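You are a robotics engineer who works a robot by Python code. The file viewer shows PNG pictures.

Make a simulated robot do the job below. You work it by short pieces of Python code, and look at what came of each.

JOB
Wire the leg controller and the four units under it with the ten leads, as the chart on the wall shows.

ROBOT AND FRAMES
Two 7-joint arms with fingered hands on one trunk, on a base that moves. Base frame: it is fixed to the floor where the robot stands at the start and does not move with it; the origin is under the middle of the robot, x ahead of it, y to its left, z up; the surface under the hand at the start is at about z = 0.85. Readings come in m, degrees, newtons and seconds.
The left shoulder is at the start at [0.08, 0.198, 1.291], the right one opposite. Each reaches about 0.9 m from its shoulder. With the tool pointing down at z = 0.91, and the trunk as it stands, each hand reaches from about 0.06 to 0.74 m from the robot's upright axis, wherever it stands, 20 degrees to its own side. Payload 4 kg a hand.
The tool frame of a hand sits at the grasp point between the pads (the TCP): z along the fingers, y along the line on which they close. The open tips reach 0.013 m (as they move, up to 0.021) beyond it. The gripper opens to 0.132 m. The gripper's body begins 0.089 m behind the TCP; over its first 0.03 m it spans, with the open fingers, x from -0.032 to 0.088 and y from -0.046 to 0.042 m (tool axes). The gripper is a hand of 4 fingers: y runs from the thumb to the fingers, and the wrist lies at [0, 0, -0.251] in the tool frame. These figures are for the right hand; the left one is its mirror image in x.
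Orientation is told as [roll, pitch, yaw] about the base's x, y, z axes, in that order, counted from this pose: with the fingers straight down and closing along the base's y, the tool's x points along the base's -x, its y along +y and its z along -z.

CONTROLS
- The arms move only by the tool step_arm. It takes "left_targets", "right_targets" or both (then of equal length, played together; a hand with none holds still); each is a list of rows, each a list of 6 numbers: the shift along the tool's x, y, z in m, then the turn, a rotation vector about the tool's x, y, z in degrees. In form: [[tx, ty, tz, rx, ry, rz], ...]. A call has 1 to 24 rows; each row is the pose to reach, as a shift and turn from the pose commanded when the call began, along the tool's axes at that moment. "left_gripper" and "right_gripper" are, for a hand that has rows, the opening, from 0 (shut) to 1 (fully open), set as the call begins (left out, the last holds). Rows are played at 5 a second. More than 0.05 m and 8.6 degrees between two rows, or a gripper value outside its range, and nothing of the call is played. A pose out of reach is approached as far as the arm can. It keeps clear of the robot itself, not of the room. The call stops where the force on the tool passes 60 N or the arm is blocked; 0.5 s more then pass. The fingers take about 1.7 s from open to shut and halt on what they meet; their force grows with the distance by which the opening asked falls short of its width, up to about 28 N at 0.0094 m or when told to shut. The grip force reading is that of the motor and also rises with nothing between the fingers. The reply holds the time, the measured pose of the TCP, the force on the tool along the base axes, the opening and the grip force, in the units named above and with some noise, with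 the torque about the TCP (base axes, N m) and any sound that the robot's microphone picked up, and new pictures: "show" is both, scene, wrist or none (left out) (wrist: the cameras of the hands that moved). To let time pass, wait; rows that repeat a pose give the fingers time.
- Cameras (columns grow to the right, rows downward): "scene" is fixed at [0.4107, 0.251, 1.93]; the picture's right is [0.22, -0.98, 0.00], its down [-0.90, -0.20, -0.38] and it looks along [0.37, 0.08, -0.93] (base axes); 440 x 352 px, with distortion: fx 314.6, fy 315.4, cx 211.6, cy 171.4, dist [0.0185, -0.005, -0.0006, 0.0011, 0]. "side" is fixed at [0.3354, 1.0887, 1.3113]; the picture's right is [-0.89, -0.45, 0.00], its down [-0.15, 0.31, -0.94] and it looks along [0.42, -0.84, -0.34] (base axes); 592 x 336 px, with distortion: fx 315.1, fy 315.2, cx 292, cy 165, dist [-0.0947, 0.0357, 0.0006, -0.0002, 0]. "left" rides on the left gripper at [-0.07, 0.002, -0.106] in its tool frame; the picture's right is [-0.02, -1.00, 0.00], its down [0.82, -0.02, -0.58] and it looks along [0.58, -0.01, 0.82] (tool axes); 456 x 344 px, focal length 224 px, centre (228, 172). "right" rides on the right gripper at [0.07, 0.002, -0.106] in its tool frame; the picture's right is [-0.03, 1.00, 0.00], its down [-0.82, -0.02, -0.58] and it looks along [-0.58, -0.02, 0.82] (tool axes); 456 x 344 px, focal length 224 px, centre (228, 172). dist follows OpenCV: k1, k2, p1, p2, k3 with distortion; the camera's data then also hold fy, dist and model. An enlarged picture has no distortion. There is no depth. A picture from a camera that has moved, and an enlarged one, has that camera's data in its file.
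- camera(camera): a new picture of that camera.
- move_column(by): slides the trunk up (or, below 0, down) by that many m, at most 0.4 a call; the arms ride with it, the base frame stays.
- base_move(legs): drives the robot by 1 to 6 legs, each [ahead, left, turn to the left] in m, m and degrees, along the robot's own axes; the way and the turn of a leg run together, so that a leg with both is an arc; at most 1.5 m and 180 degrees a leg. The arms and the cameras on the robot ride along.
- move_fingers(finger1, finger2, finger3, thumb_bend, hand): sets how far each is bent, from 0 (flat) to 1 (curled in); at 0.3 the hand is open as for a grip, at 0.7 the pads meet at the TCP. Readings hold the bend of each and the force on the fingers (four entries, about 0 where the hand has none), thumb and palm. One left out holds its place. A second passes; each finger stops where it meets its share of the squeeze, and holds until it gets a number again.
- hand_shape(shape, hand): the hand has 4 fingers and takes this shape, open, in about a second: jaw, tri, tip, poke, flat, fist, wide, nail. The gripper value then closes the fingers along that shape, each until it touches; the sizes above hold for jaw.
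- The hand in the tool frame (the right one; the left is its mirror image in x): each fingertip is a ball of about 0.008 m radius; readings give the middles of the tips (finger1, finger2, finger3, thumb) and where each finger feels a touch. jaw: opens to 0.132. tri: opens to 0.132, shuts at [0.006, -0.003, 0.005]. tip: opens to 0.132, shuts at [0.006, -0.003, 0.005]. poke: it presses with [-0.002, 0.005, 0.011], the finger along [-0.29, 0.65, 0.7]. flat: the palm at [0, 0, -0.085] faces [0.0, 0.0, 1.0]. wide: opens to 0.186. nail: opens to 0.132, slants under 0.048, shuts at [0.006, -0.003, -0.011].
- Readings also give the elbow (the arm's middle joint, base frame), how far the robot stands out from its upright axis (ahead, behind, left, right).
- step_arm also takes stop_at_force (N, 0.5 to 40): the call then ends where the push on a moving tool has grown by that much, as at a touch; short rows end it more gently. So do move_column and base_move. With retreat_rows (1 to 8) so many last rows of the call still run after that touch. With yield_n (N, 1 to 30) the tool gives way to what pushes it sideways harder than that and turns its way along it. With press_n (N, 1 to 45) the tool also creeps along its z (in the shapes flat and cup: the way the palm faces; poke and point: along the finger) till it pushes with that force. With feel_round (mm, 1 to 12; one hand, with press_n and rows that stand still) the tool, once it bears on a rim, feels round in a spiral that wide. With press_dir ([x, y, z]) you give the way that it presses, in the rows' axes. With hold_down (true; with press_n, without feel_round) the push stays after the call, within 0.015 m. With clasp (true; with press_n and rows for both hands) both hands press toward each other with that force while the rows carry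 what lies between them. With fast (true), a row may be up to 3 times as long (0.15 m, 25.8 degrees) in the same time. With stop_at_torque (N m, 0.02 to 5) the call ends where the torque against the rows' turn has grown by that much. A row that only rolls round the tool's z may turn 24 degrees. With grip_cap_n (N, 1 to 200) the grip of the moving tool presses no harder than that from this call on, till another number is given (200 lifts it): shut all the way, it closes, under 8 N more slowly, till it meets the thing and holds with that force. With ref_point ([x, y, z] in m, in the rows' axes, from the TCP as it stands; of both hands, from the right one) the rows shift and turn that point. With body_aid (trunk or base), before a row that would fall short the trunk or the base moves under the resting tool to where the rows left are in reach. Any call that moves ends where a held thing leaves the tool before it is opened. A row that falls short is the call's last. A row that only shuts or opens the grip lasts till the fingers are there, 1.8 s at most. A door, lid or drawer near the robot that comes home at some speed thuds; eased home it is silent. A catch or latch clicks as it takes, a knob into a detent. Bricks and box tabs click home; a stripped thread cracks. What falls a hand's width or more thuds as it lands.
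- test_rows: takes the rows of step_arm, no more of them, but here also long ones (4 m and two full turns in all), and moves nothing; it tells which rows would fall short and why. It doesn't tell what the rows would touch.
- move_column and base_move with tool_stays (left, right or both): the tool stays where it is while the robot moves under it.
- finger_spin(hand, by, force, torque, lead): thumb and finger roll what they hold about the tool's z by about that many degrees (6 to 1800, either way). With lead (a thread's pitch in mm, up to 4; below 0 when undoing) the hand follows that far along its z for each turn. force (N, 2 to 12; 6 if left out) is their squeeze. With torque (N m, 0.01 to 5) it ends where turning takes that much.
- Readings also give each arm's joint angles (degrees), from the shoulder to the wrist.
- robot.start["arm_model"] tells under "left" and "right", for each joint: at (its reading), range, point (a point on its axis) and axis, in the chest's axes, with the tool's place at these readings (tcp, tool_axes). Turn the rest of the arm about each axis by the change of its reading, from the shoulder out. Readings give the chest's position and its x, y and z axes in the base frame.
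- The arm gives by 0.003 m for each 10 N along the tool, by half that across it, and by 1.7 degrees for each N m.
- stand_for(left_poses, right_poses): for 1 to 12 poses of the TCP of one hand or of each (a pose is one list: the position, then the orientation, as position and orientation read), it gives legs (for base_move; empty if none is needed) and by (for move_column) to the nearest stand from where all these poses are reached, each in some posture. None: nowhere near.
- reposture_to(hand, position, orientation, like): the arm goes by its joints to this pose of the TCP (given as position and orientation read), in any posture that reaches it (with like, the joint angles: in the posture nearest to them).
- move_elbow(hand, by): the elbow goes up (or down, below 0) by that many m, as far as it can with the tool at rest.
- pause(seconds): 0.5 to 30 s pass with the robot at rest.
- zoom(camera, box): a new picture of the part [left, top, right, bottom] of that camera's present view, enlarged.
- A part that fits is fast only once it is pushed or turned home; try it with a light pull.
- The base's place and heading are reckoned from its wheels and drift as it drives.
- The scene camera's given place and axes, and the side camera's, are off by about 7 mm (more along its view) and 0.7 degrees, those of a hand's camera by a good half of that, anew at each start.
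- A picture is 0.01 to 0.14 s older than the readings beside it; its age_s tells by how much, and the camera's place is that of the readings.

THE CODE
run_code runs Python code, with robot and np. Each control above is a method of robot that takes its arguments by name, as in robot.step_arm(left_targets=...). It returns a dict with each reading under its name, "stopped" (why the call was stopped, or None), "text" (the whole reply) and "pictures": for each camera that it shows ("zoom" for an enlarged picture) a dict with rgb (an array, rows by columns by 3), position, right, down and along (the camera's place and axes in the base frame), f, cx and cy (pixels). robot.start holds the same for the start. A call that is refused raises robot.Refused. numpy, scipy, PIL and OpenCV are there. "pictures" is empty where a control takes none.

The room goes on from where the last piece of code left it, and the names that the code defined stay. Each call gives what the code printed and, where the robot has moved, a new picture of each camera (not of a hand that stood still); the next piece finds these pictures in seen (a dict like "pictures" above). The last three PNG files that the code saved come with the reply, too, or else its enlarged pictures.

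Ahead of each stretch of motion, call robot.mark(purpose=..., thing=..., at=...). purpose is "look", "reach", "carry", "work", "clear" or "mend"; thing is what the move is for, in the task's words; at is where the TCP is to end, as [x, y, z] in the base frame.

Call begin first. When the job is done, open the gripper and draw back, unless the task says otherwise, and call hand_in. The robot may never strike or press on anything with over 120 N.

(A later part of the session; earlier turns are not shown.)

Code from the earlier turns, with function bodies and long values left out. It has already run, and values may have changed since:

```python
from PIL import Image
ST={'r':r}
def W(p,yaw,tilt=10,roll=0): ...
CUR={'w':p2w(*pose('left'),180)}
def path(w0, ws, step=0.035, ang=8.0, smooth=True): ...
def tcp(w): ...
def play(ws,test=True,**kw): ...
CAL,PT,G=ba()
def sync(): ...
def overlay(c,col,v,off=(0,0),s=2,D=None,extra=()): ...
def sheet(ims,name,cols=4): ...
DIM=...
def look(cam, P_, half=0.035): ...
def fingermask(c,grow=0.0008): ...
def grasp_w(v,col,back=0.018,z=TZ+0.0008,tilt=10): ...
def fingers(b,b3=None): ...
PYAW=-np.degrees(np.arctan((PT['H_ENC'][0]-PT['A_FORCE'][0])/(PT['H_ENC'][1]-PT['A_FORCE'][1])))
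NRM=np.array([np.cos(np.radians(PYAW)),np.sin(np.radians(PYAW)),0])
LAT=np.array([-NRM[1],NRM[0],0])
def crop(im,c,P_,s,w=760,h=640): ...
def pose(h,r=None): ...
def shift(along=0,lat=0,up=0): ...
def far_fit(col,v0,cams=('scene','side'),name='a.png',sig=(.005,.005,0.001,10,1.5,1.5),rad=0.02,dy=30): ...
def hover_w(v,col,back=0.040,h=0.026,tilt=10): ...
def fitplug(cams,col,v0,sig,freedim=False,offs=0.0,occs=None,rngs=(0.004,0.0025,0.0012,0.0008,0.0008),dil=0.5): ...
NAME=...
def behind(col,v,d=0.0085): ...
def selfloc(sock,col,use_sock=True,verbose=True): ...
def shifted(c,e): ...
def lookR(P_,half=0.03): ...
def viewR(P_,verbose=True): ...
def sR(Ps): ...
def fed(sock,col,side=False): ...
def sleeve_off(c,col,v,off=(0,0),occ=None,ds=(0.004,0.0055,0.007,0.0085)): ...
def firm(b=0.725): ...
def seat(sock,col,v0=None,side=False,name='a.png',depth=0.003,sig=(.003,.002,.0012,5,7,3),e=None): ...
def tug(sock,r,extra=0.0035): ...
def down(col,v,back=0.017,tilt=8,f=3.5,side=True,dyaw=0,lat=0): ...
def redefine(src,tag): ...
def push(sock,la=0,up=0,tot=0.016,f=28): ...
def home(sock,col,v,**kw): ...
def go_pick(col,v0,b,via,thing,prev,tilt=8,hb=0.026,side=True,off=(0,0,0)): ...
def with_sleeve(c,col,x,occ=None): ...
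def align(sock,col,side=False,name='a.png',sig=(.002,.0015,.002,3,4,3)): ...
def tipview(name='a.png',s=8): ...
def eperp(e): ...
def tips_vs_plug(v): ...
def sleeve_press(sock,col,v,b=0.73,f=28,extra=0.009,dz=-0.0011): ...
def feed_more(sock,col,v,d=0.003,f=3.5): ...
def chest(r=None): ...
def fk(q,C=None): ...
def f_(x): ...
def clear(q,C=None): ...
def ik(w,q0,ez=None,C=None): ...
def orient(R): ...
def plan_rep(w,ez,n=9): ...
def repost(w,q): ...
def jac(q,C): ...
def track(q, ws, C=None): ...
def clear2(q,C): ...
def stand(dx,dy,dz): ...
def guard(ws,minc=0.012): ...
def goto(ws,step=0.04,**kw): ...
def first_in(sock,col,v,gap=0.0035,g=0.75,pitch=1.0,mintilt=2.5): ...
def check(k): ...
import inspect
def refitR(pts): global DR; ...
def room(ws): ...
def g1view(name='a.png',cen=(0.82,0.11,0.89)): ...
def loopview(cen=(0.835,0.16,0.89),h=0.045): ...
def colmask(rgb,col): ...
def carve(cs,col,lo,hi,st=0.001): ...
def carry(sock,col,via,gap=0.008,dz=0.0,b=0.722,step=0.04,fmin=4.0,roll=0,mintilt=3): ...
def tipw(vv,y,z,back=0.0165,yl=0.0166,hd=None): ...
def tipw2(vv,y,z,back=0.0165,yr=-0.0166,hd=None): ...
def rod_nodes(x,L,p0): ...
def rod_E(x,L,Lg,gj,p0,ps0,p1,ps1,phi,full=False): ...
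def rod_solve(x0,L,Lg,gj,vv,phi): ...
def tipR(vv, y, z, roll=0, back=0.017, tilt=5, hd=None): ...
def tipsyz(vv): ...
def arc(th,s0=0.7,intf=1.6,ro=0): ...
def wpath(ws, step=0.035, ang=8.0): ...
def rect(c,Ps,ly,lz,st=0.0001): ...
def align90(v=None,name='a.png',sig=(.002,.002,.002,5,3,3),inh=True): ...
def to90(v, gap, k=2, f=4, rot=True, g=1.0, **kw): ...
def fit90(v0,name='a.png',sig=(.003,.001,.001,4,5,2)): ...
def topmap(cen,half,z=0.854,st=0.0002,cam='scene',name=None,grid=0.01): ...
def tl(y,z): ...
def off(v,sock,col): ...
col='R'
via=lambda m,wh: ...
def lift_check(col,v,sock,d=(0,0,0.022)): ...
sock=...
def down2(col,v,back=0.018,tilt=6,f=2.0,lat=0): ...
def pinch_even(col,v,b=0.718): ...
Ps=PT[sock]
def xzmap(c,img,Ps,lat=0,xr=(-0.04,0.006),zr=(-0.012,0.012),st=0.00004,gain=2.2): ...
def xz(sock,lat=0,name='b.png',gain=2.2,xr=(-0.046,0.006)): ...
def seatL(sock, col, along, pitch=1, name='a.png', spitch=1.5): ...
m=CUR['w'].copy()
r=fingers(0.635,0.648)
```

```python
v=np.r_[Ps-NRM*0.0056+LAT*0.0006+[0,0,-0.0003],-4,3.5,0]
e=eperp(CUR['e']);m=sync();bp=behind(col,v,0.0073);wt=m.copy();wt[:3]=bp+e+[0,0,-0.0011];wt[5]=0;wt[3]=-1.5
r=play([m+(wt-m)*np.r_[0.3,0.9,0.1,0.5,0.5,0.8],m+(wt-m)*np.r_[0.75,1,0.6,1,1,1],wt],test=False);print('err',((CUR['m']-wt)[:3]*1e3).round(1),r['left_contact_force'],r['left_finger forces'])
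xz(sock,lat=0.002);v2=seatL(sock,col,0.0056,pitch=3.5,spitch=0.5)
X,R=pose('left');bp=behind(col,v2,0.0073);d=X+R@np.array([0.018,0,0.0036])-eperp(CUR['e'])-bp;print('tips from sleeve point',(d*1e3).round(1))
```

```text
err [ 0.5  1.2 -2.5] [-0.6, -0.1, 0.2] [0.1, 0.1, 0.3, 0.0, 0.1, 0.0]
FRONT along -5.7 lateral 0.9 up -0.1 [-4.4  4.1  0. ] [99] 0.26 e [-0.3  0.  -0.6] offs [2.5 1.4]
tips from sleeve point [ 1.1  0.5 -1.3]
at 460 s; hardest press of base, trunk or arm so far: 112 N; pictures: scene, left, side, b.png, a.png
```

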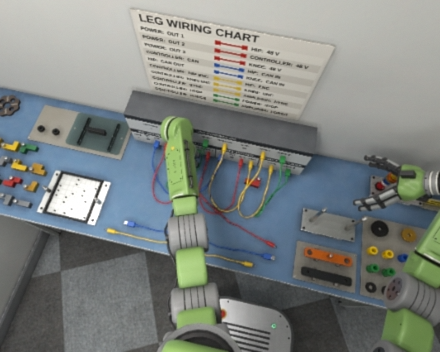

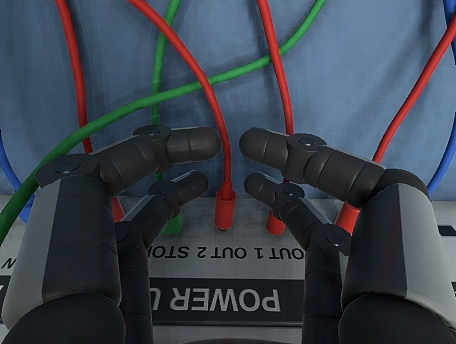

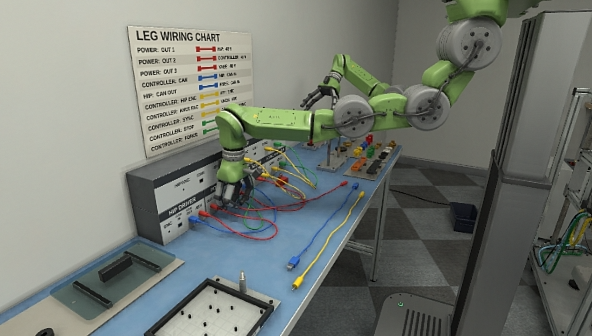

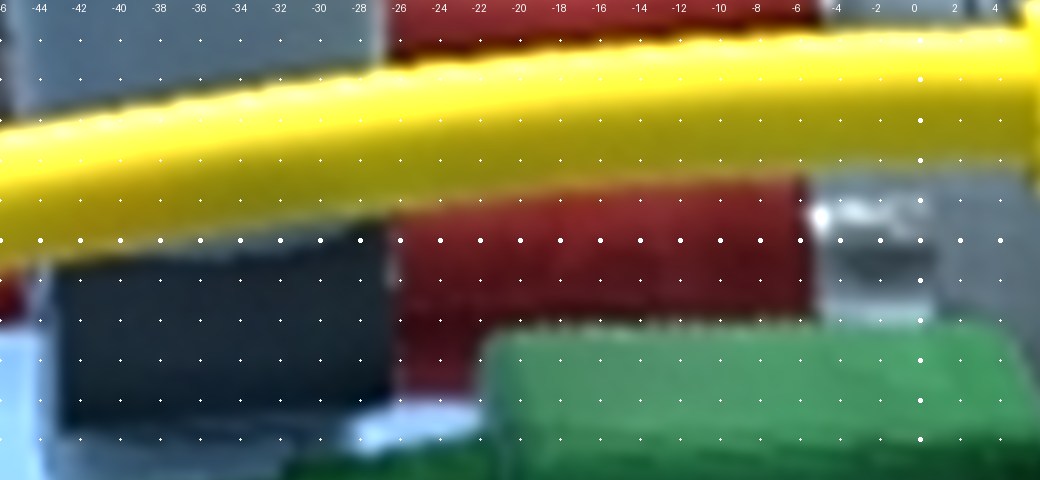

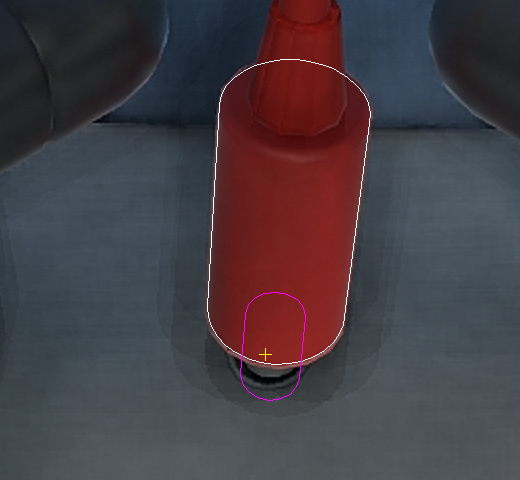

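```python
r=fingers(0.73);ft=r['left_fingertips'];print('sleeve',r['left_finger forces'],r['left_contact_force'],ft[1:3],r.get('left_touch'))
if min(r['left_finger forces'][1:3])>3 and 0.0138<ft[1][1]-ft[2][1]<0.021:
    r=push(sock,-0.0024,0.0021,0.0056+0.009,28)
    xz(sock,name='c.png')
    if 'snap' in r['text']:
        r=tug(sock,r,0.0025);xz(sock);v=seatL(sock,col,0.0,pitch=0.5)
```

```text
sleeve [0.0, 0.1, 0.0, 0.0, 0.1, 0.0] [-0.6, 0.1, -1.0] [[0.0183, 0.0052, 0.0037], [0.0176, -0.002, 0.0015]] None
at 462 s; hardest press of base, trunk or arm so far: 112 N; pictures: scene, side
```

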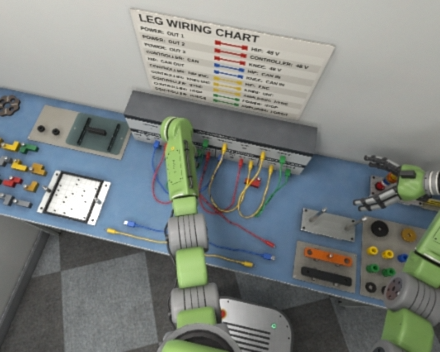

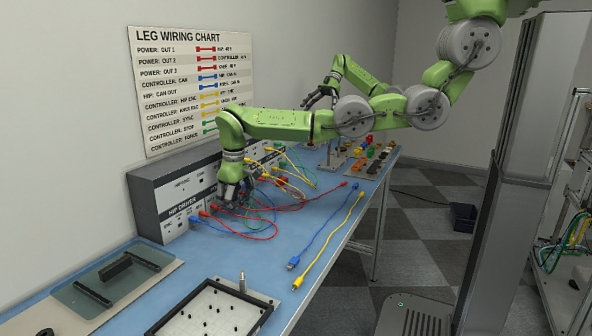

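```python
c0=look('left',Ps-NRM*0.025,0.04);c1=viewR(Ps-NRM*0.02);c2=look('side',Ps-NRM*0.03,0.025)
sheet([Image.fromarray(c0['rgb']).resize((912,688),Image.BICUBIC),Image.fromarray(np.clip(c1['rgb']*1.8,0,255).astype(np.uint8)).resize((912,688),Image.BICUBIC)],'a.png');Image.fromarray(c2['rgb']).resize((1184,672),Image.BICUBIC).save('b.png')
```

```text
right view: shift px [0.4 0.3] n 3023 corr 0.94
at 462 s; hardest press of base, trunk or arm so far: 112 N; pictures: a.png, b.png
```

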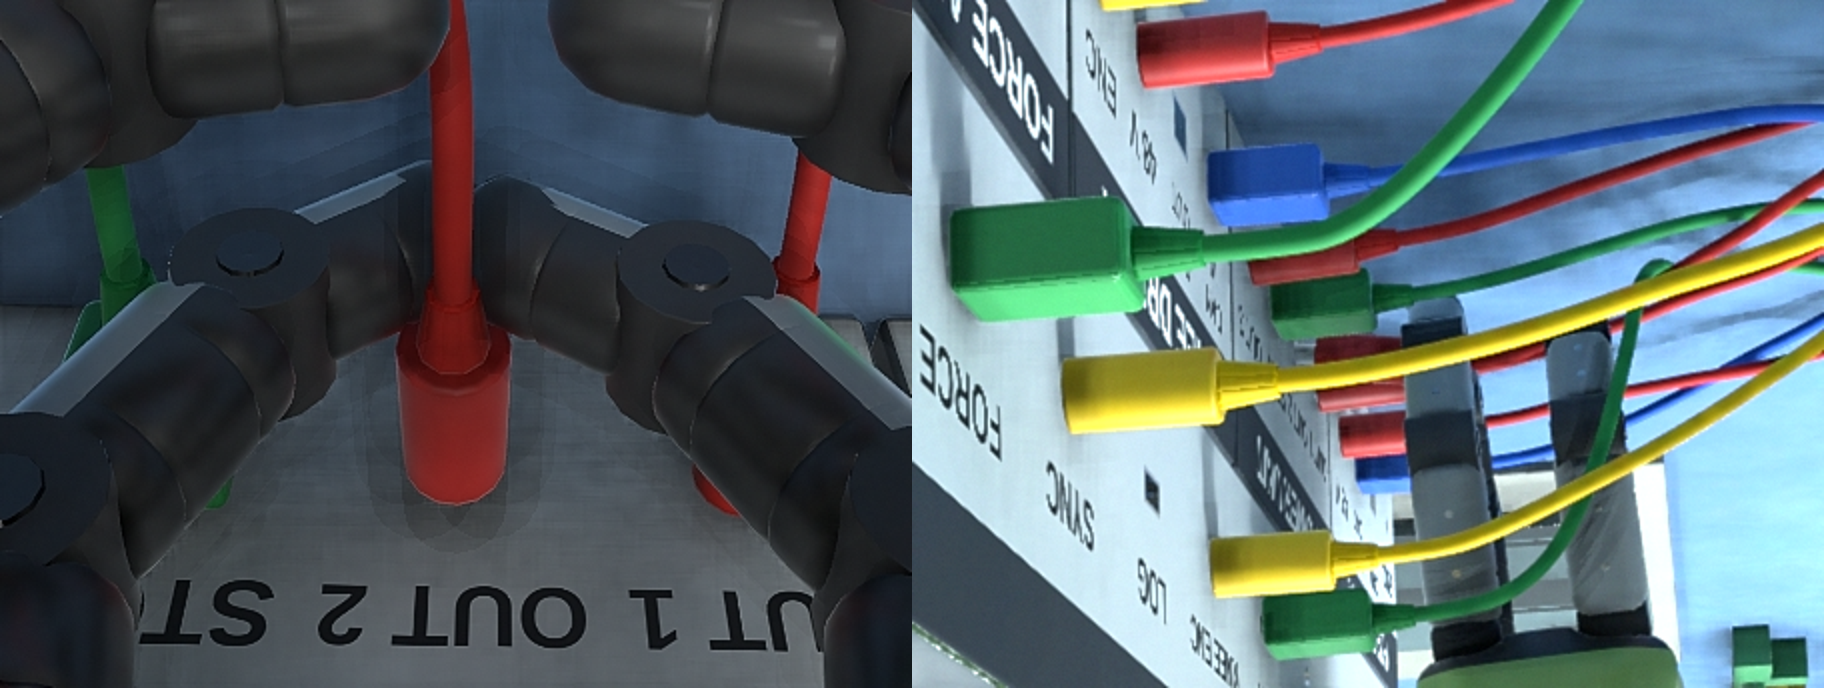

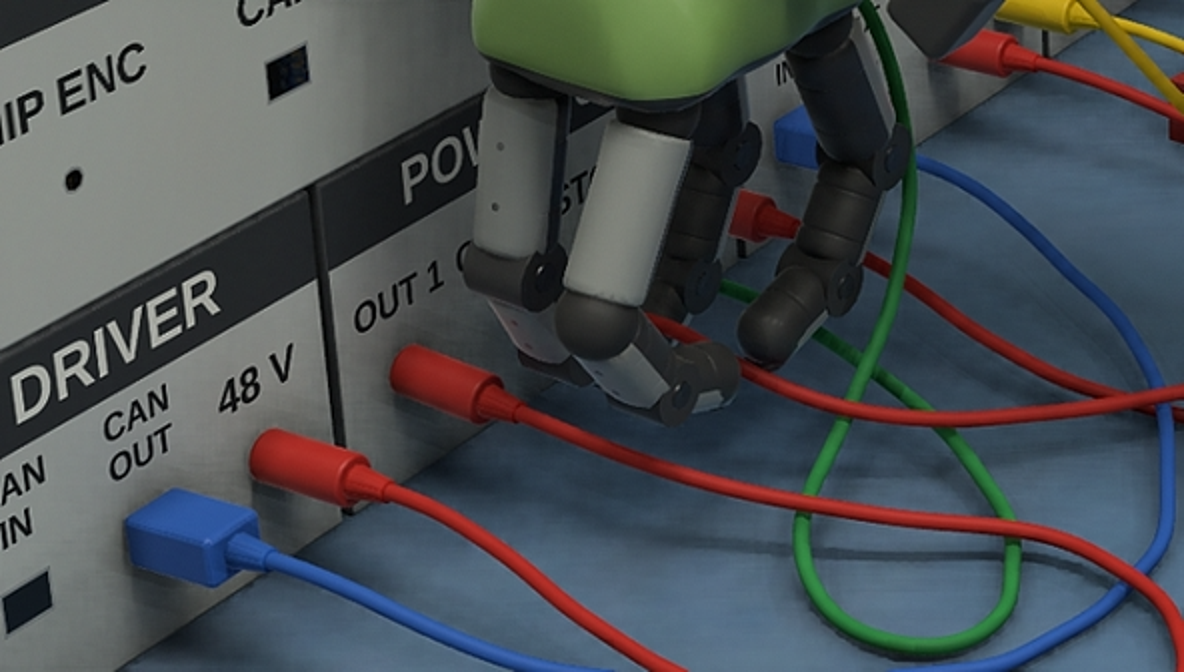

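```python
c1=viewR(Ps,False);acc=np.mean([lookR(Ps)['rgb'].astype(float) for _ in range(4)],0);xzmap(c1,acc,Ps,0.001,xr=(-0.062,0.006),zr=(-0.018,0.018),st=0.00005).save('b.png')
v=seatL(sock,col,0.004,pitch=-12,spitch=5);X,R=pose('left');print([((X+R@np.array(t)-Ps)*1e3).round(1) for t in ST['r']['left_fingertips'][1:3]])
```

```text
FRONT along -4.0 lateral -0.1 up 0.4 [-0.5 -7.8 -0. ] [81] 0.14 e [-0.1  0.  -0.2] offs [-0.1  1.7]
[array([-37.7,  -1.9,  -5.2]), array([-38.4,   5.3,  -3.1])]
at 462 s; hardest press of base, trunk or arm so far: 112 N; pictures: b.png, a.png
```

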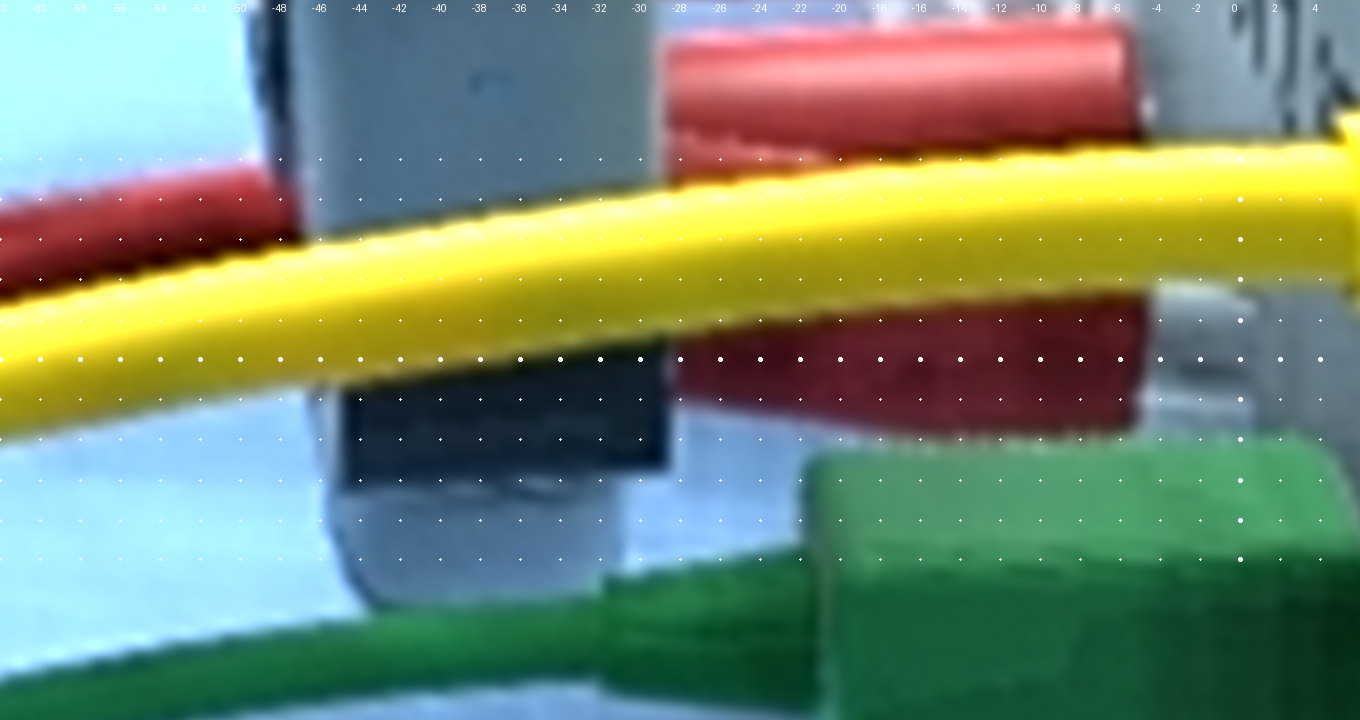

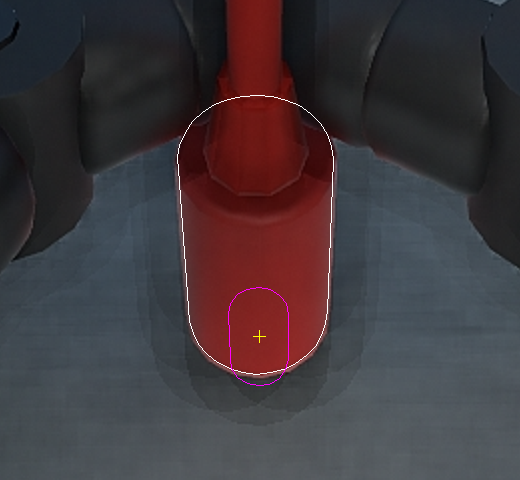

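```python
robot.mark(purpose='mend',thing='press plug home in '+NAME[sock],at=tcp(sync()+shift(0,0,0.0025)))
r=fingers(0.655);print(r['left_fingertips'][1:3],r['left_finger forces'])
m=sync();r=play([m+shift(-0.001,0,0.0026)],test=False);print(((CUR['m']-m)[:3]*1e3).round(1))
c1=viewR(Ps,False);acc=np.mean([lookR(Ps)['rgb'].astype(float) for _ in range(4)],0);xzmap(c1,acc,Ps,0.002,xr=(-0.062,0.006),zr=(-0.018,0.018),st=0.00005).save('b.png')
v2=seatL(sock,col,0.0056,pitch=3.5,spitch=1.5)
X,R=pose('left');bp=behind(col,v2,0.0073);d=X+R@np.array([0.018,0,0.0036])-eperp(CUR['e'])-bp;print('tips from sleeve point',(d*1e3).round(1),((bp-Ps)*1e3).round(1))
```

```text
[[0.0191, 0.0159, 0.0049], [0.0178, -0.0164, 0.0052]] [0.0, 0.1, 0.1, 0.0, 0.0, 0.0]
[ 0.3 -0.5  3.4]
FRONT along -5.6 lateral 0.1 up -0.2 [-1.6 -0.7 -0. ] [100] 0.25 e [ 2.  -0.   0.1] offs [0.5 5.9]
tips from sleeve point [-0.1  2.  -1.8] [-38.3   1.1   0.3]
at 463 s; hardest press of base, trunk or arm so far: 112 N; pictures: scene, left, side, b.png, a.png
```

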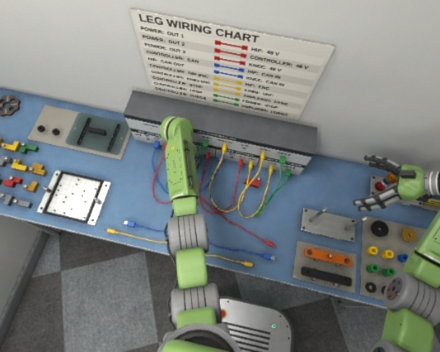

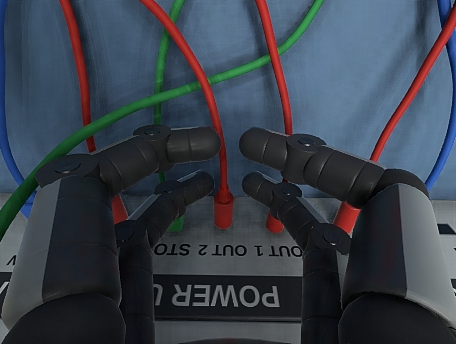

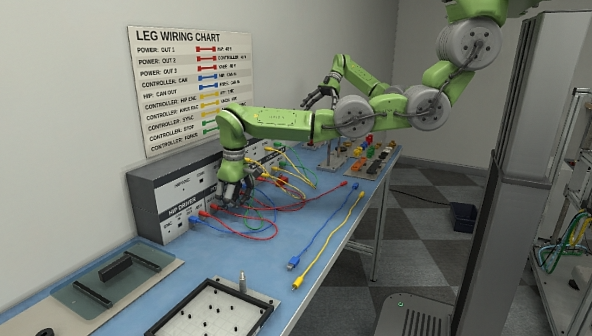

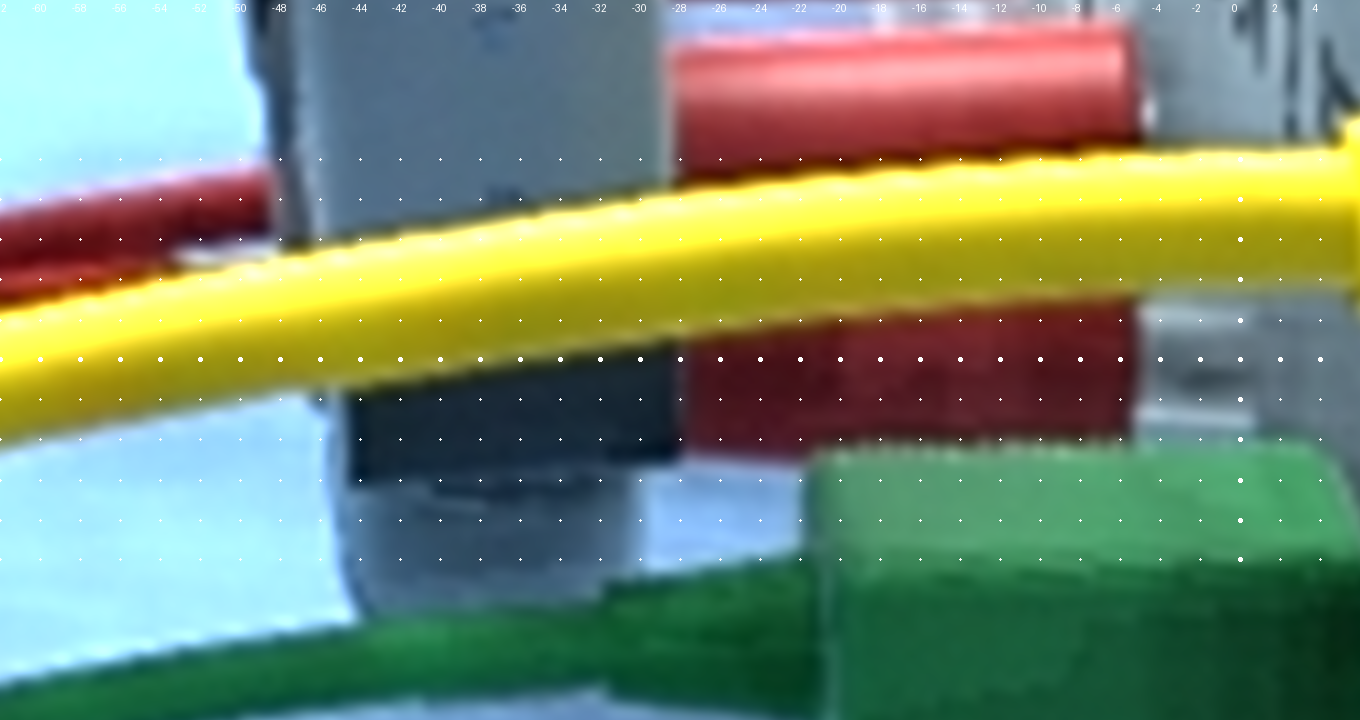

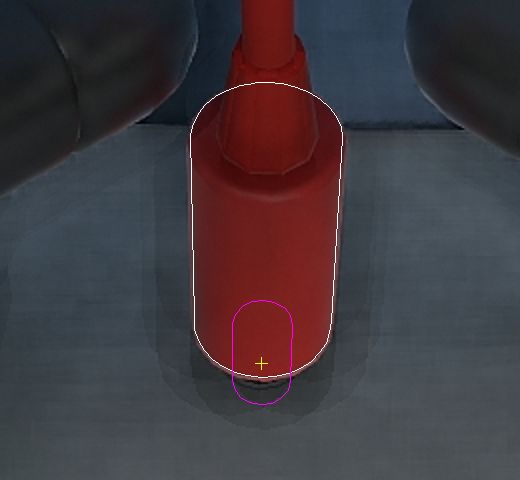

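```python
m=sync();r=play([m+shift(0,-0.0015,0.0045)],test=False);print(((CUR['m']-m)[:3]*1e3).round(1))
c1=viewR(Ps,False);acc=np.mean([lookR(Ps)['rgb'].astype(float) for _ in range(4)],0);xzmap(c1,acc,Ps,0.001,xr=(-0.062,0.006),zr=(-0.018,0.018),st=0.00005).save('b.png')
v2=seatL(sock,col,0.0056,pitch=-4.2,spitch=0.3)
X,R=pose('left');bp=behind(col,v2,0.0073);d=X+R@np.array([0.018,0,0.0036])-eperp(CUR['e'])-bp;print('tips from sleeve point',(d*1e3).round(1),((bp-Ps)*1e3).round(1))
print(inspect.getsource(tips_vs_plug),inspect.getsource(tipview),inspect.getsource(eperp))
```

```text
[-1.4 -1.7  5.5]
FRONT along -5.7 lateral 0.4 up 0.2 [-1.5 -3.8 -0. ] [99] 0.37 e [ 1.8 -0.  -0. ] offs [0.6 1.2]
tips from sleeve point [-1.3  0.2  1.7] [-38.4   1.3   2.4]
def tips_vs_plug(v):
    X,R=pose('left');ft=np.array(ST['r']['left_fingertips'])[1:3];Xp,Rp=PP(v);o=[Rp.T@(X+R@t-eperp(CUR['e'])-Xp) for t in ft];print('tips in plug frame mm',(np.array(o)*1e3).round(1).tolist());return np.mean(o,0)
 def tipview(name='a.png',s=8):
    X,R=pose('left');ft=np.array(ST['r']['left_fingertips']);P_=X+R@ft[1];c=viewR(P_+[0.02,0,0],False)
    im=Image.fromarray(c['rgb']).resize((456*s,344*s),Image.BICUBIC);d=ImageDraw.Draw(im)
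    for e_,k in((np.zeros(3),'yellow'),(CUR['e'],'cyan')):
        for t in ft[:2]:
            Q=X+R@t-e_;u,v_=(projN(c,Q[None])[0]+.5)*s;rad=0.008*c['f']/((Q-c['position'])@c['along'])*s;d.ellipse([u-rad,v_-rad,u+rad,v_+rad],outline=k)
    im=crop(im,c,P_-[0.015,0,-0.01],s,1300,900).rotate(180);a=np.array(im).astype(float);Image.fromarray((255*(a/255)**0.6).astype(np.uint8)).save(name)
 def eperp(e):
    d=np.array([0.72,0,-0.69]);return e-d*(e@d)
at 464 s; hardest press of base, trunk or arm so far: 112 N; pictures: scene, left, side, b.png, a.png
```

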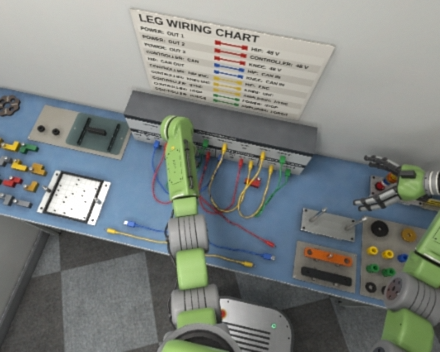

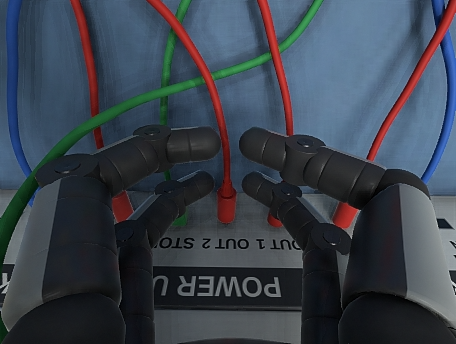

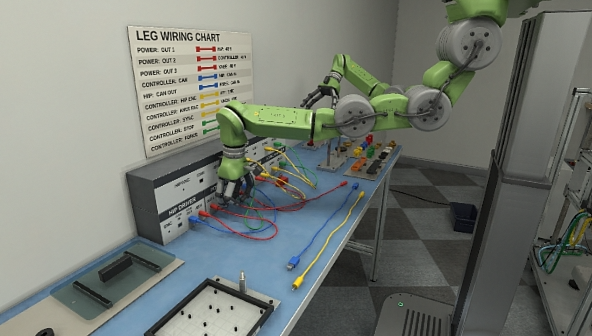

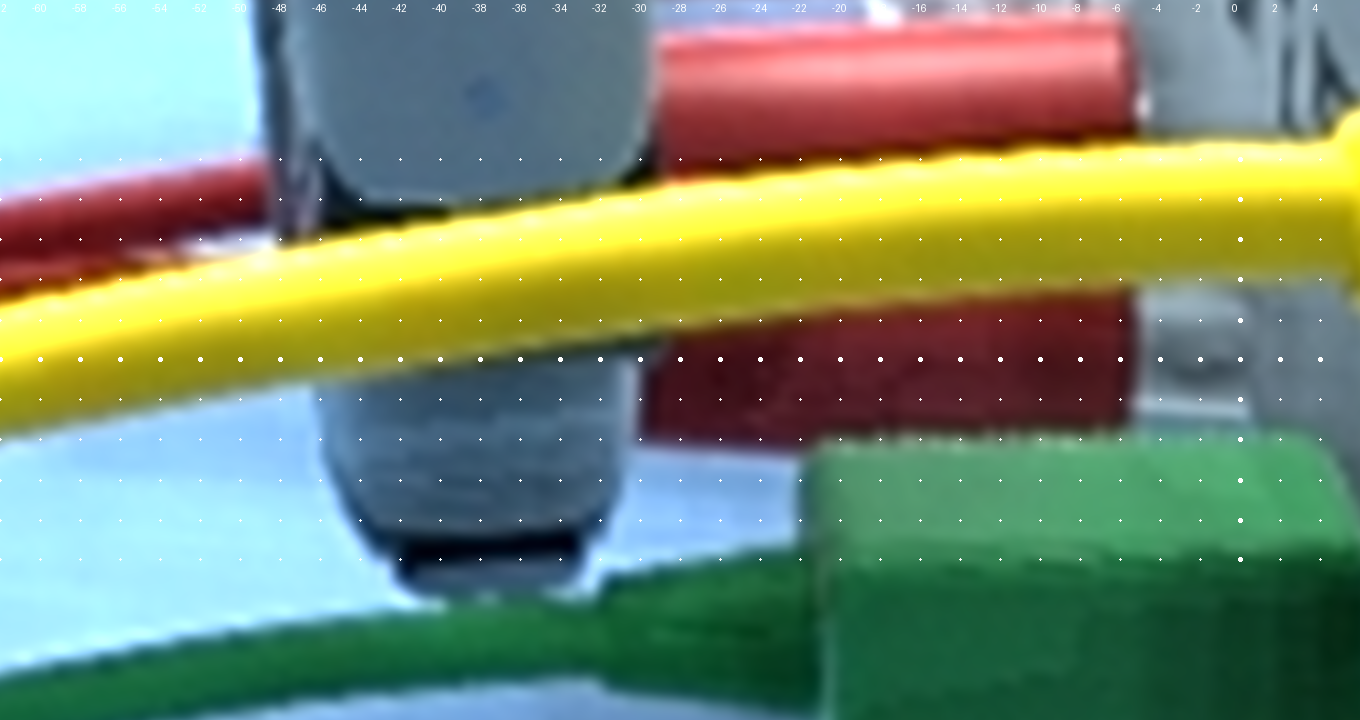

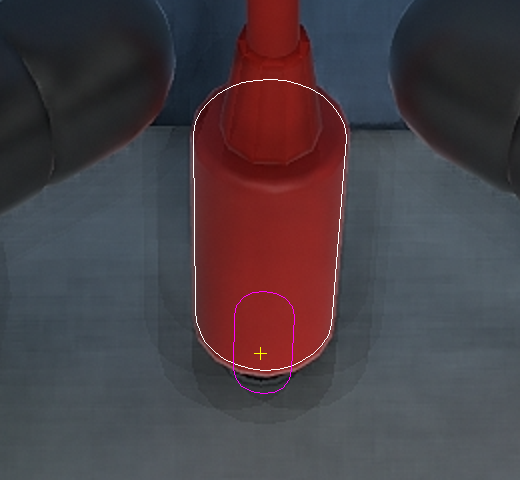

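```python
r=fingers(0.73);ft=r['left_fingertips'];print('sleeve',r['left_finger forces'],r['left_contact_force'],ft[1:3],r.get('left_touch'))
if min(r['left_finger forces'][1:3])>3 and 0.0138<ft[1][1]-ft[2][1]<0.021:
    r=push(sock,-0.001,-0.0035,0.0056+0.001+0.0095,28)
    xz(sock,name='c.png')
    if 'snap' in r['text']:
        r=tug(sock,r,0.0025);xz(sock);v=seatL(sock,col,0.0,pitch=0.5)
```

```text
sleeve [0.1, 7.8, 7.1, 0.0, 0.1, 0.1] [-1.4, -0.1, 0.6] [[0.0183, 0.0087, 0.0043], [0.0192, -0.009, 0.0041]] [None, [0.0195, 0.0024, 0.0054], [0.0193, -0.0031, 0.0052], None]
t 466.1 stopped: None
   contact_force [-13.3, -0.7, 1.1]
   finger forces [0.0, 12.2, 9.8, 0.1, 0.1, 0.0]
   fingertips [[-0.0182, 0.0126, -0.0106], [0.0183, 0.0087, 0.0043], [0.0179, -0.0074, 0.0039], [-0.0181, -0.012, -0.0109]]
  >> heard: snap
  >> hardest press of base, trunk or arm so far: 112 N
  >> stops so far: 1
moved [ 7.1 -0.5 -5.1] asked [16.1 -1.3 -1.1]
pull [1.2, 0.7, 0.0] [7.3, 7.1] []
FRONT along 0.0 lateral 0.1 up 0.0 [-1.3  0.3 -0. ] [65] 0.09 e [ 0.9 -0.  -0.7] offs [0. 3.]
at 467 s; hardest press of base, trunk or arm so far: 112 N; pictures: scene, left, side, c.png, b.png, a.png
```

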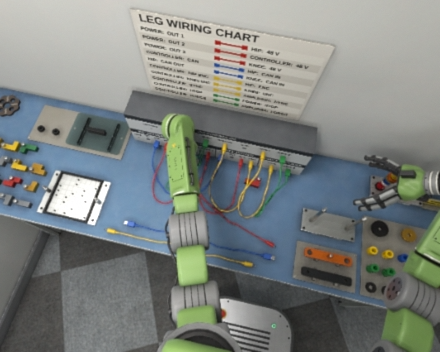

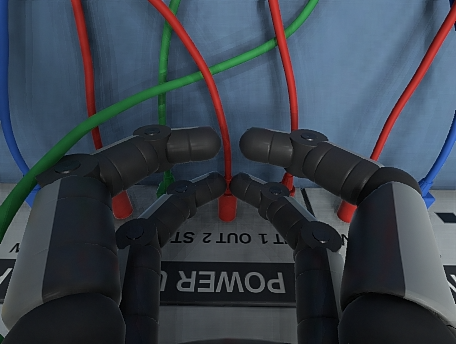

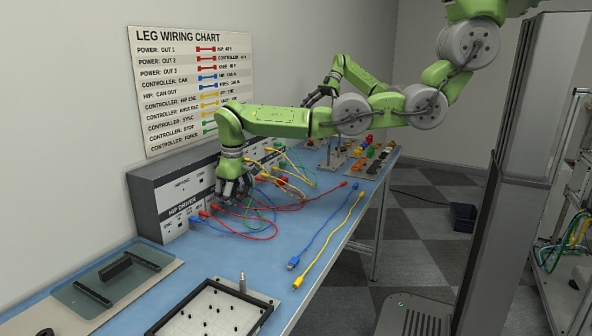

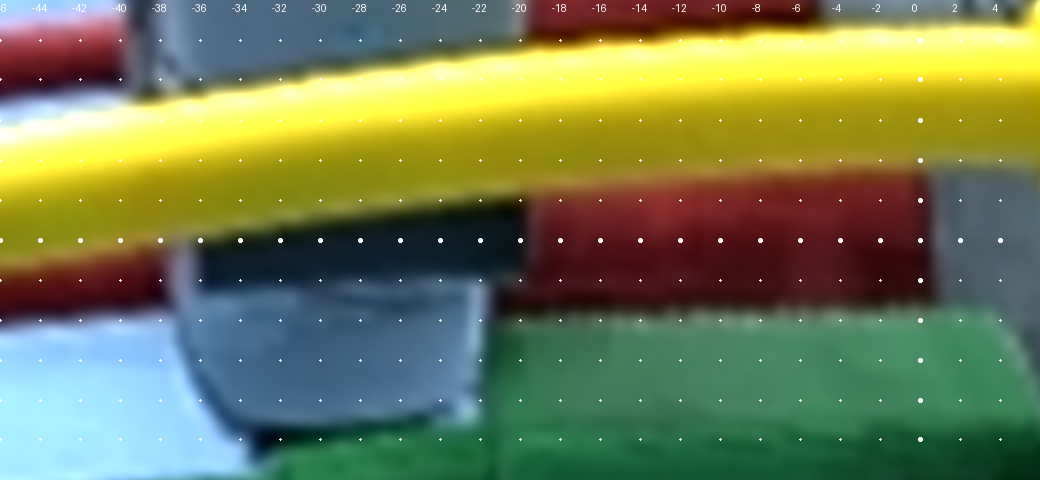

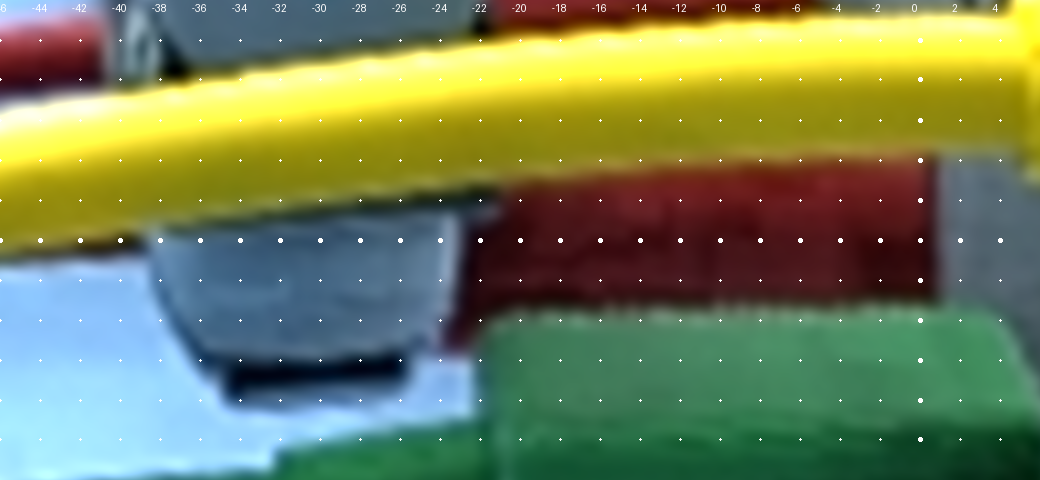

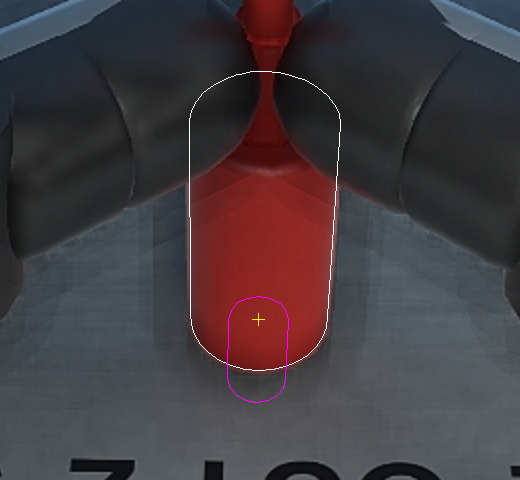

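```python
m=CUR['w'].copy();r=play([m+shift(-0.002,0,-0.001)],test=False);print('pull',r['left_contact_force'],r['left_finger forces'][1:3],[l for l in r['text'].split('\n') if 'heard' in l]);xz(sock)
im,px=topmap((0.66,0.12),0.12,name='c.png',st=0.0003,grid=0.02)
```

```text
pull [5.4, 0.4, 0.6] [7.3, 6.9] []
at 468 s; hardest press of base, trunk or arm so far: 112 N; pictures: scene, side, b.png, c.png
```

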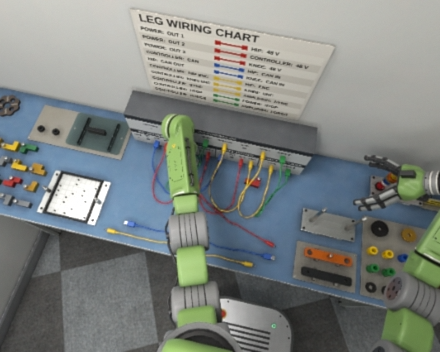

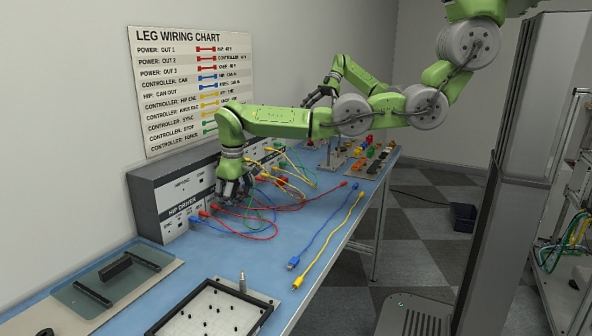

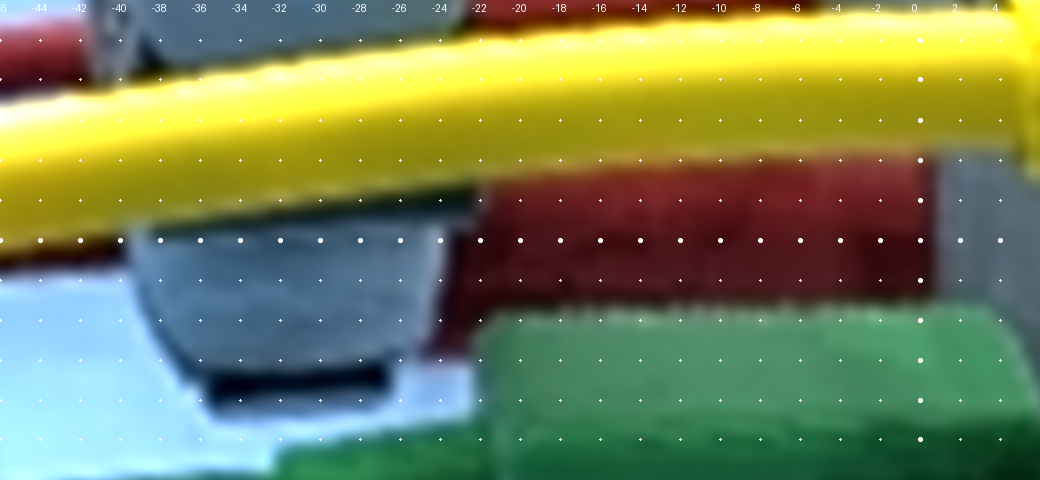

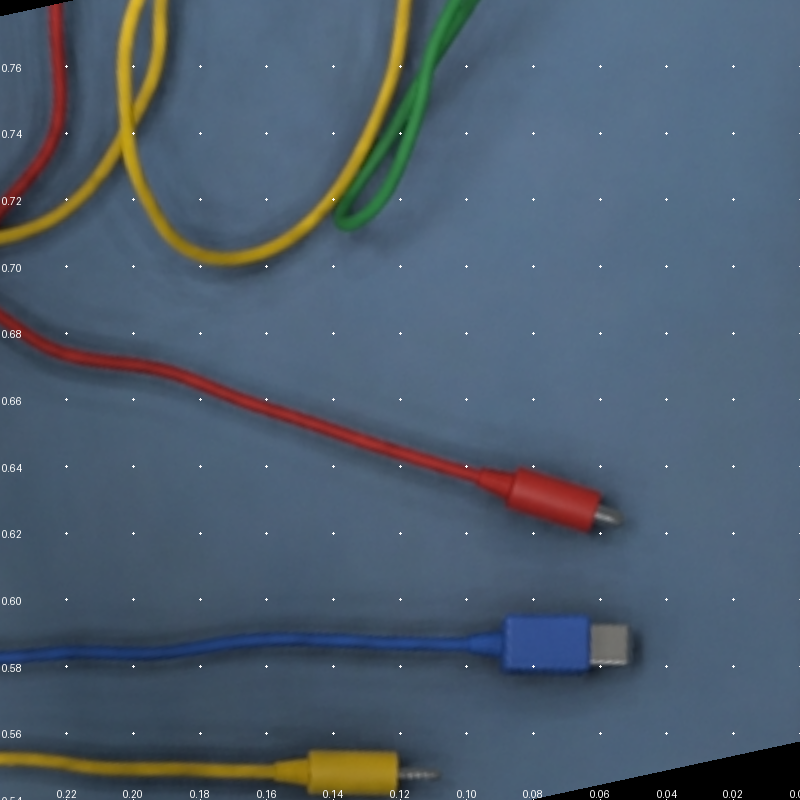

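```python
v0=far_fit('R',np.r_[0.626,0.062,0.857,-106,0,0],rad=0.004,dy=6,name='b.png');v0[4:]=0
via=lambda m,wh:[m+[-0.012,0.008,0.024,0,0,-3],W([0.825,0.445,0.97],-3,6,-4),W([0.76,0.40,1.0],-15,6),W([0.66,0.15,0.94],-90,6)]
m=sync();wh=hover_w(v0,col,back=0.026,h=0.028,tilt=6);P_=path(m,via(m,wh)+[wh,grasp_w(v0,col,tilt=6)],step=0.04,ang=8.3);o=track(ST['r']['left_joint angles'],P_);print([round(a[2]*1e3) for a in o]);room(P_)
if min(a[2] for a in o)>0.02:
    v=go_pick(col,v0,0.66,via,'right plug of the red lead','red lead plug in POWER OUT 2',tilt=6);print(clear2(np.array(ST['r']['left_joint angles']),chest()),ST['r']['stopped'])
```

```text
plug [   0.6256    0.0622    0.8571 -107.6577    0.4444    0.0382] edges [98, 101] res 0.08 q 0.44
[183, 167, 144, 113, 88, 70, 53, 40, 31, 20, 12, 16, 26, 37, 48, 58, 64]
room mm {'rod': 117, 'panel': 26, 'right': 195}
at 468 s; hardest press of base, trunk or arm so far: 112 N; pictures: b.png
```

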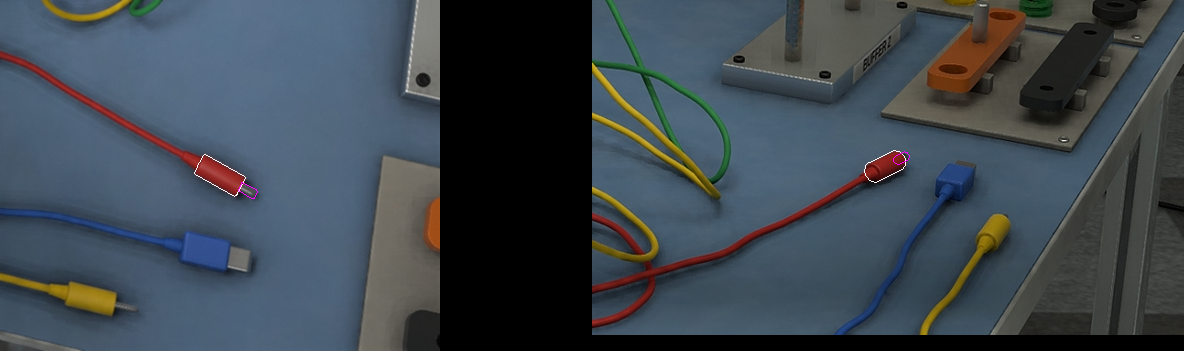

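```python
via=lambda m,wh:[m+[-0.012,0.008,0.024,0,0,-3],W([0.825,0.445,0.97],-3,6,-4),W([0.80,0.38,1.01],-15,6),W([0.77,0.15,0.99],-70,6),W([0.655,0.10,0.925],-103,6)]
m=sync();P_=path(m,via(m,wh)+[wh,grasp_w(v0,col,tilt=6)],step=0.04,ang=8.3);o=track(ST['r']['left_joint angles'],P_);print([round(a[2]*1e3) for a in o]);room(P_)
if min(a[2] for a in o)>0.025:
    v=go_pick(col,v0,0.66,via,'right plug of the red lead','red lead plug in POWER OUT 2',tilt=6);print(clear2(np.array(ST['r']['left_joint angles']),chest()),ST['r']['stopped'])
```

```text
[182, 167, 147, 127, 111, 99, 89, 81, 75, 69, 63, 57, 51, 49, 54, 60, 64]
room mm {'rod': 117, 'panel': 27, 'right': 195}
column room min 50 mm at row 14/16, end q [ -17.  -30.   71.   67.   59. -138. -126.] max err 0.0
[0.0, -0.4, -0.4] [[0.0176, 0.0147, 0.0061], [0.0179, -0.0138, 0.0044]]
plug [   0.6274    0.0612    0.8574 -107.35      1.3351   -0.0123] edges [89, 93] res 0.18 offs [1.9 1.3]
0.06164500914509543 None
at 473 s; hardest press of base, trunk or arm so far: 112 N; pictures: scene, left, side, a.png
```

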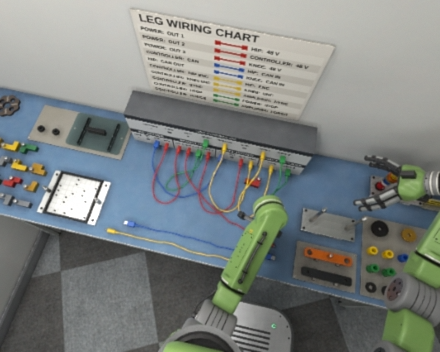

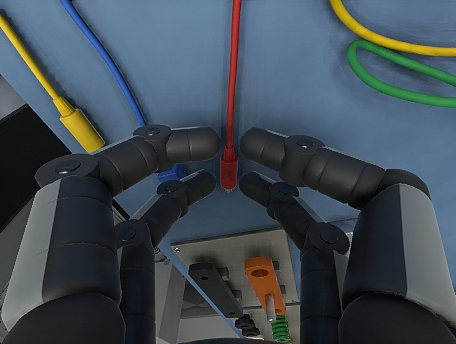

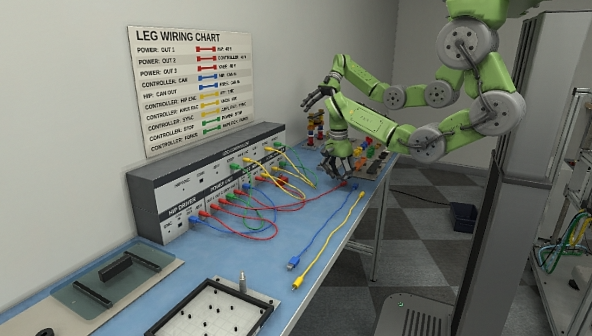

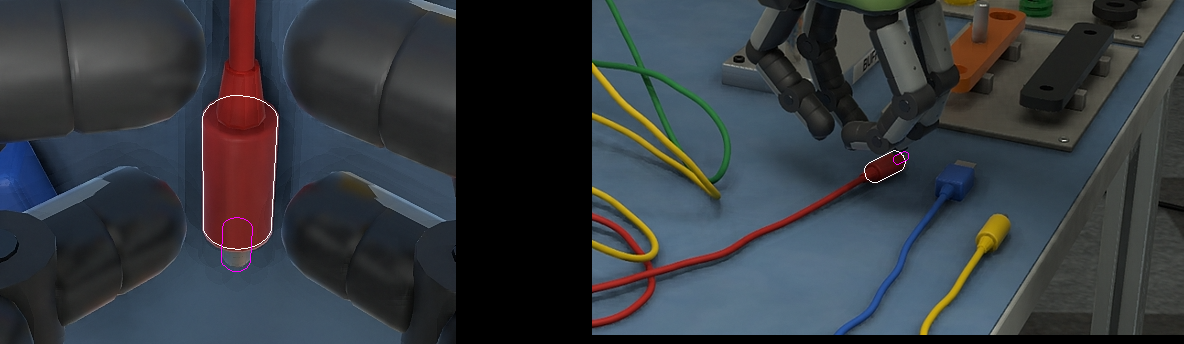

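```python
v=down2(col,v,0.0175);sock='C_48'
```

```text
column room min 63 mm at row 1/5, end q [ -18.  -29.   66.   66.   54. -131. -131.] max err 0.0
STOPPED stopped in row 5 (left hand): the force on the tool changed by as much as was asked; the commanded pose now lies on the row's line, as far along as the tool got
down at [   0.6338    0.077     0.8618 -107.2184    6.1349   -0.079 ] [0.6, 0.6, 0.3] [0.1, 0.1, 0.0, 0.0, 0.0, 0.1] None
plug [   0.6287    0.0603    0.8579 -106.7641    2.8853   -0.0514] edges [73, 0] res 0.36 offs [0. 0.]
right tip back 17.4 y -14.5 z 10.0
left tip back 17.5 y 13.8 z 11.7
at 475 s; hardest press of base, trunk or arm so far: 112 N; pictures: scene, left, side, a.png
```

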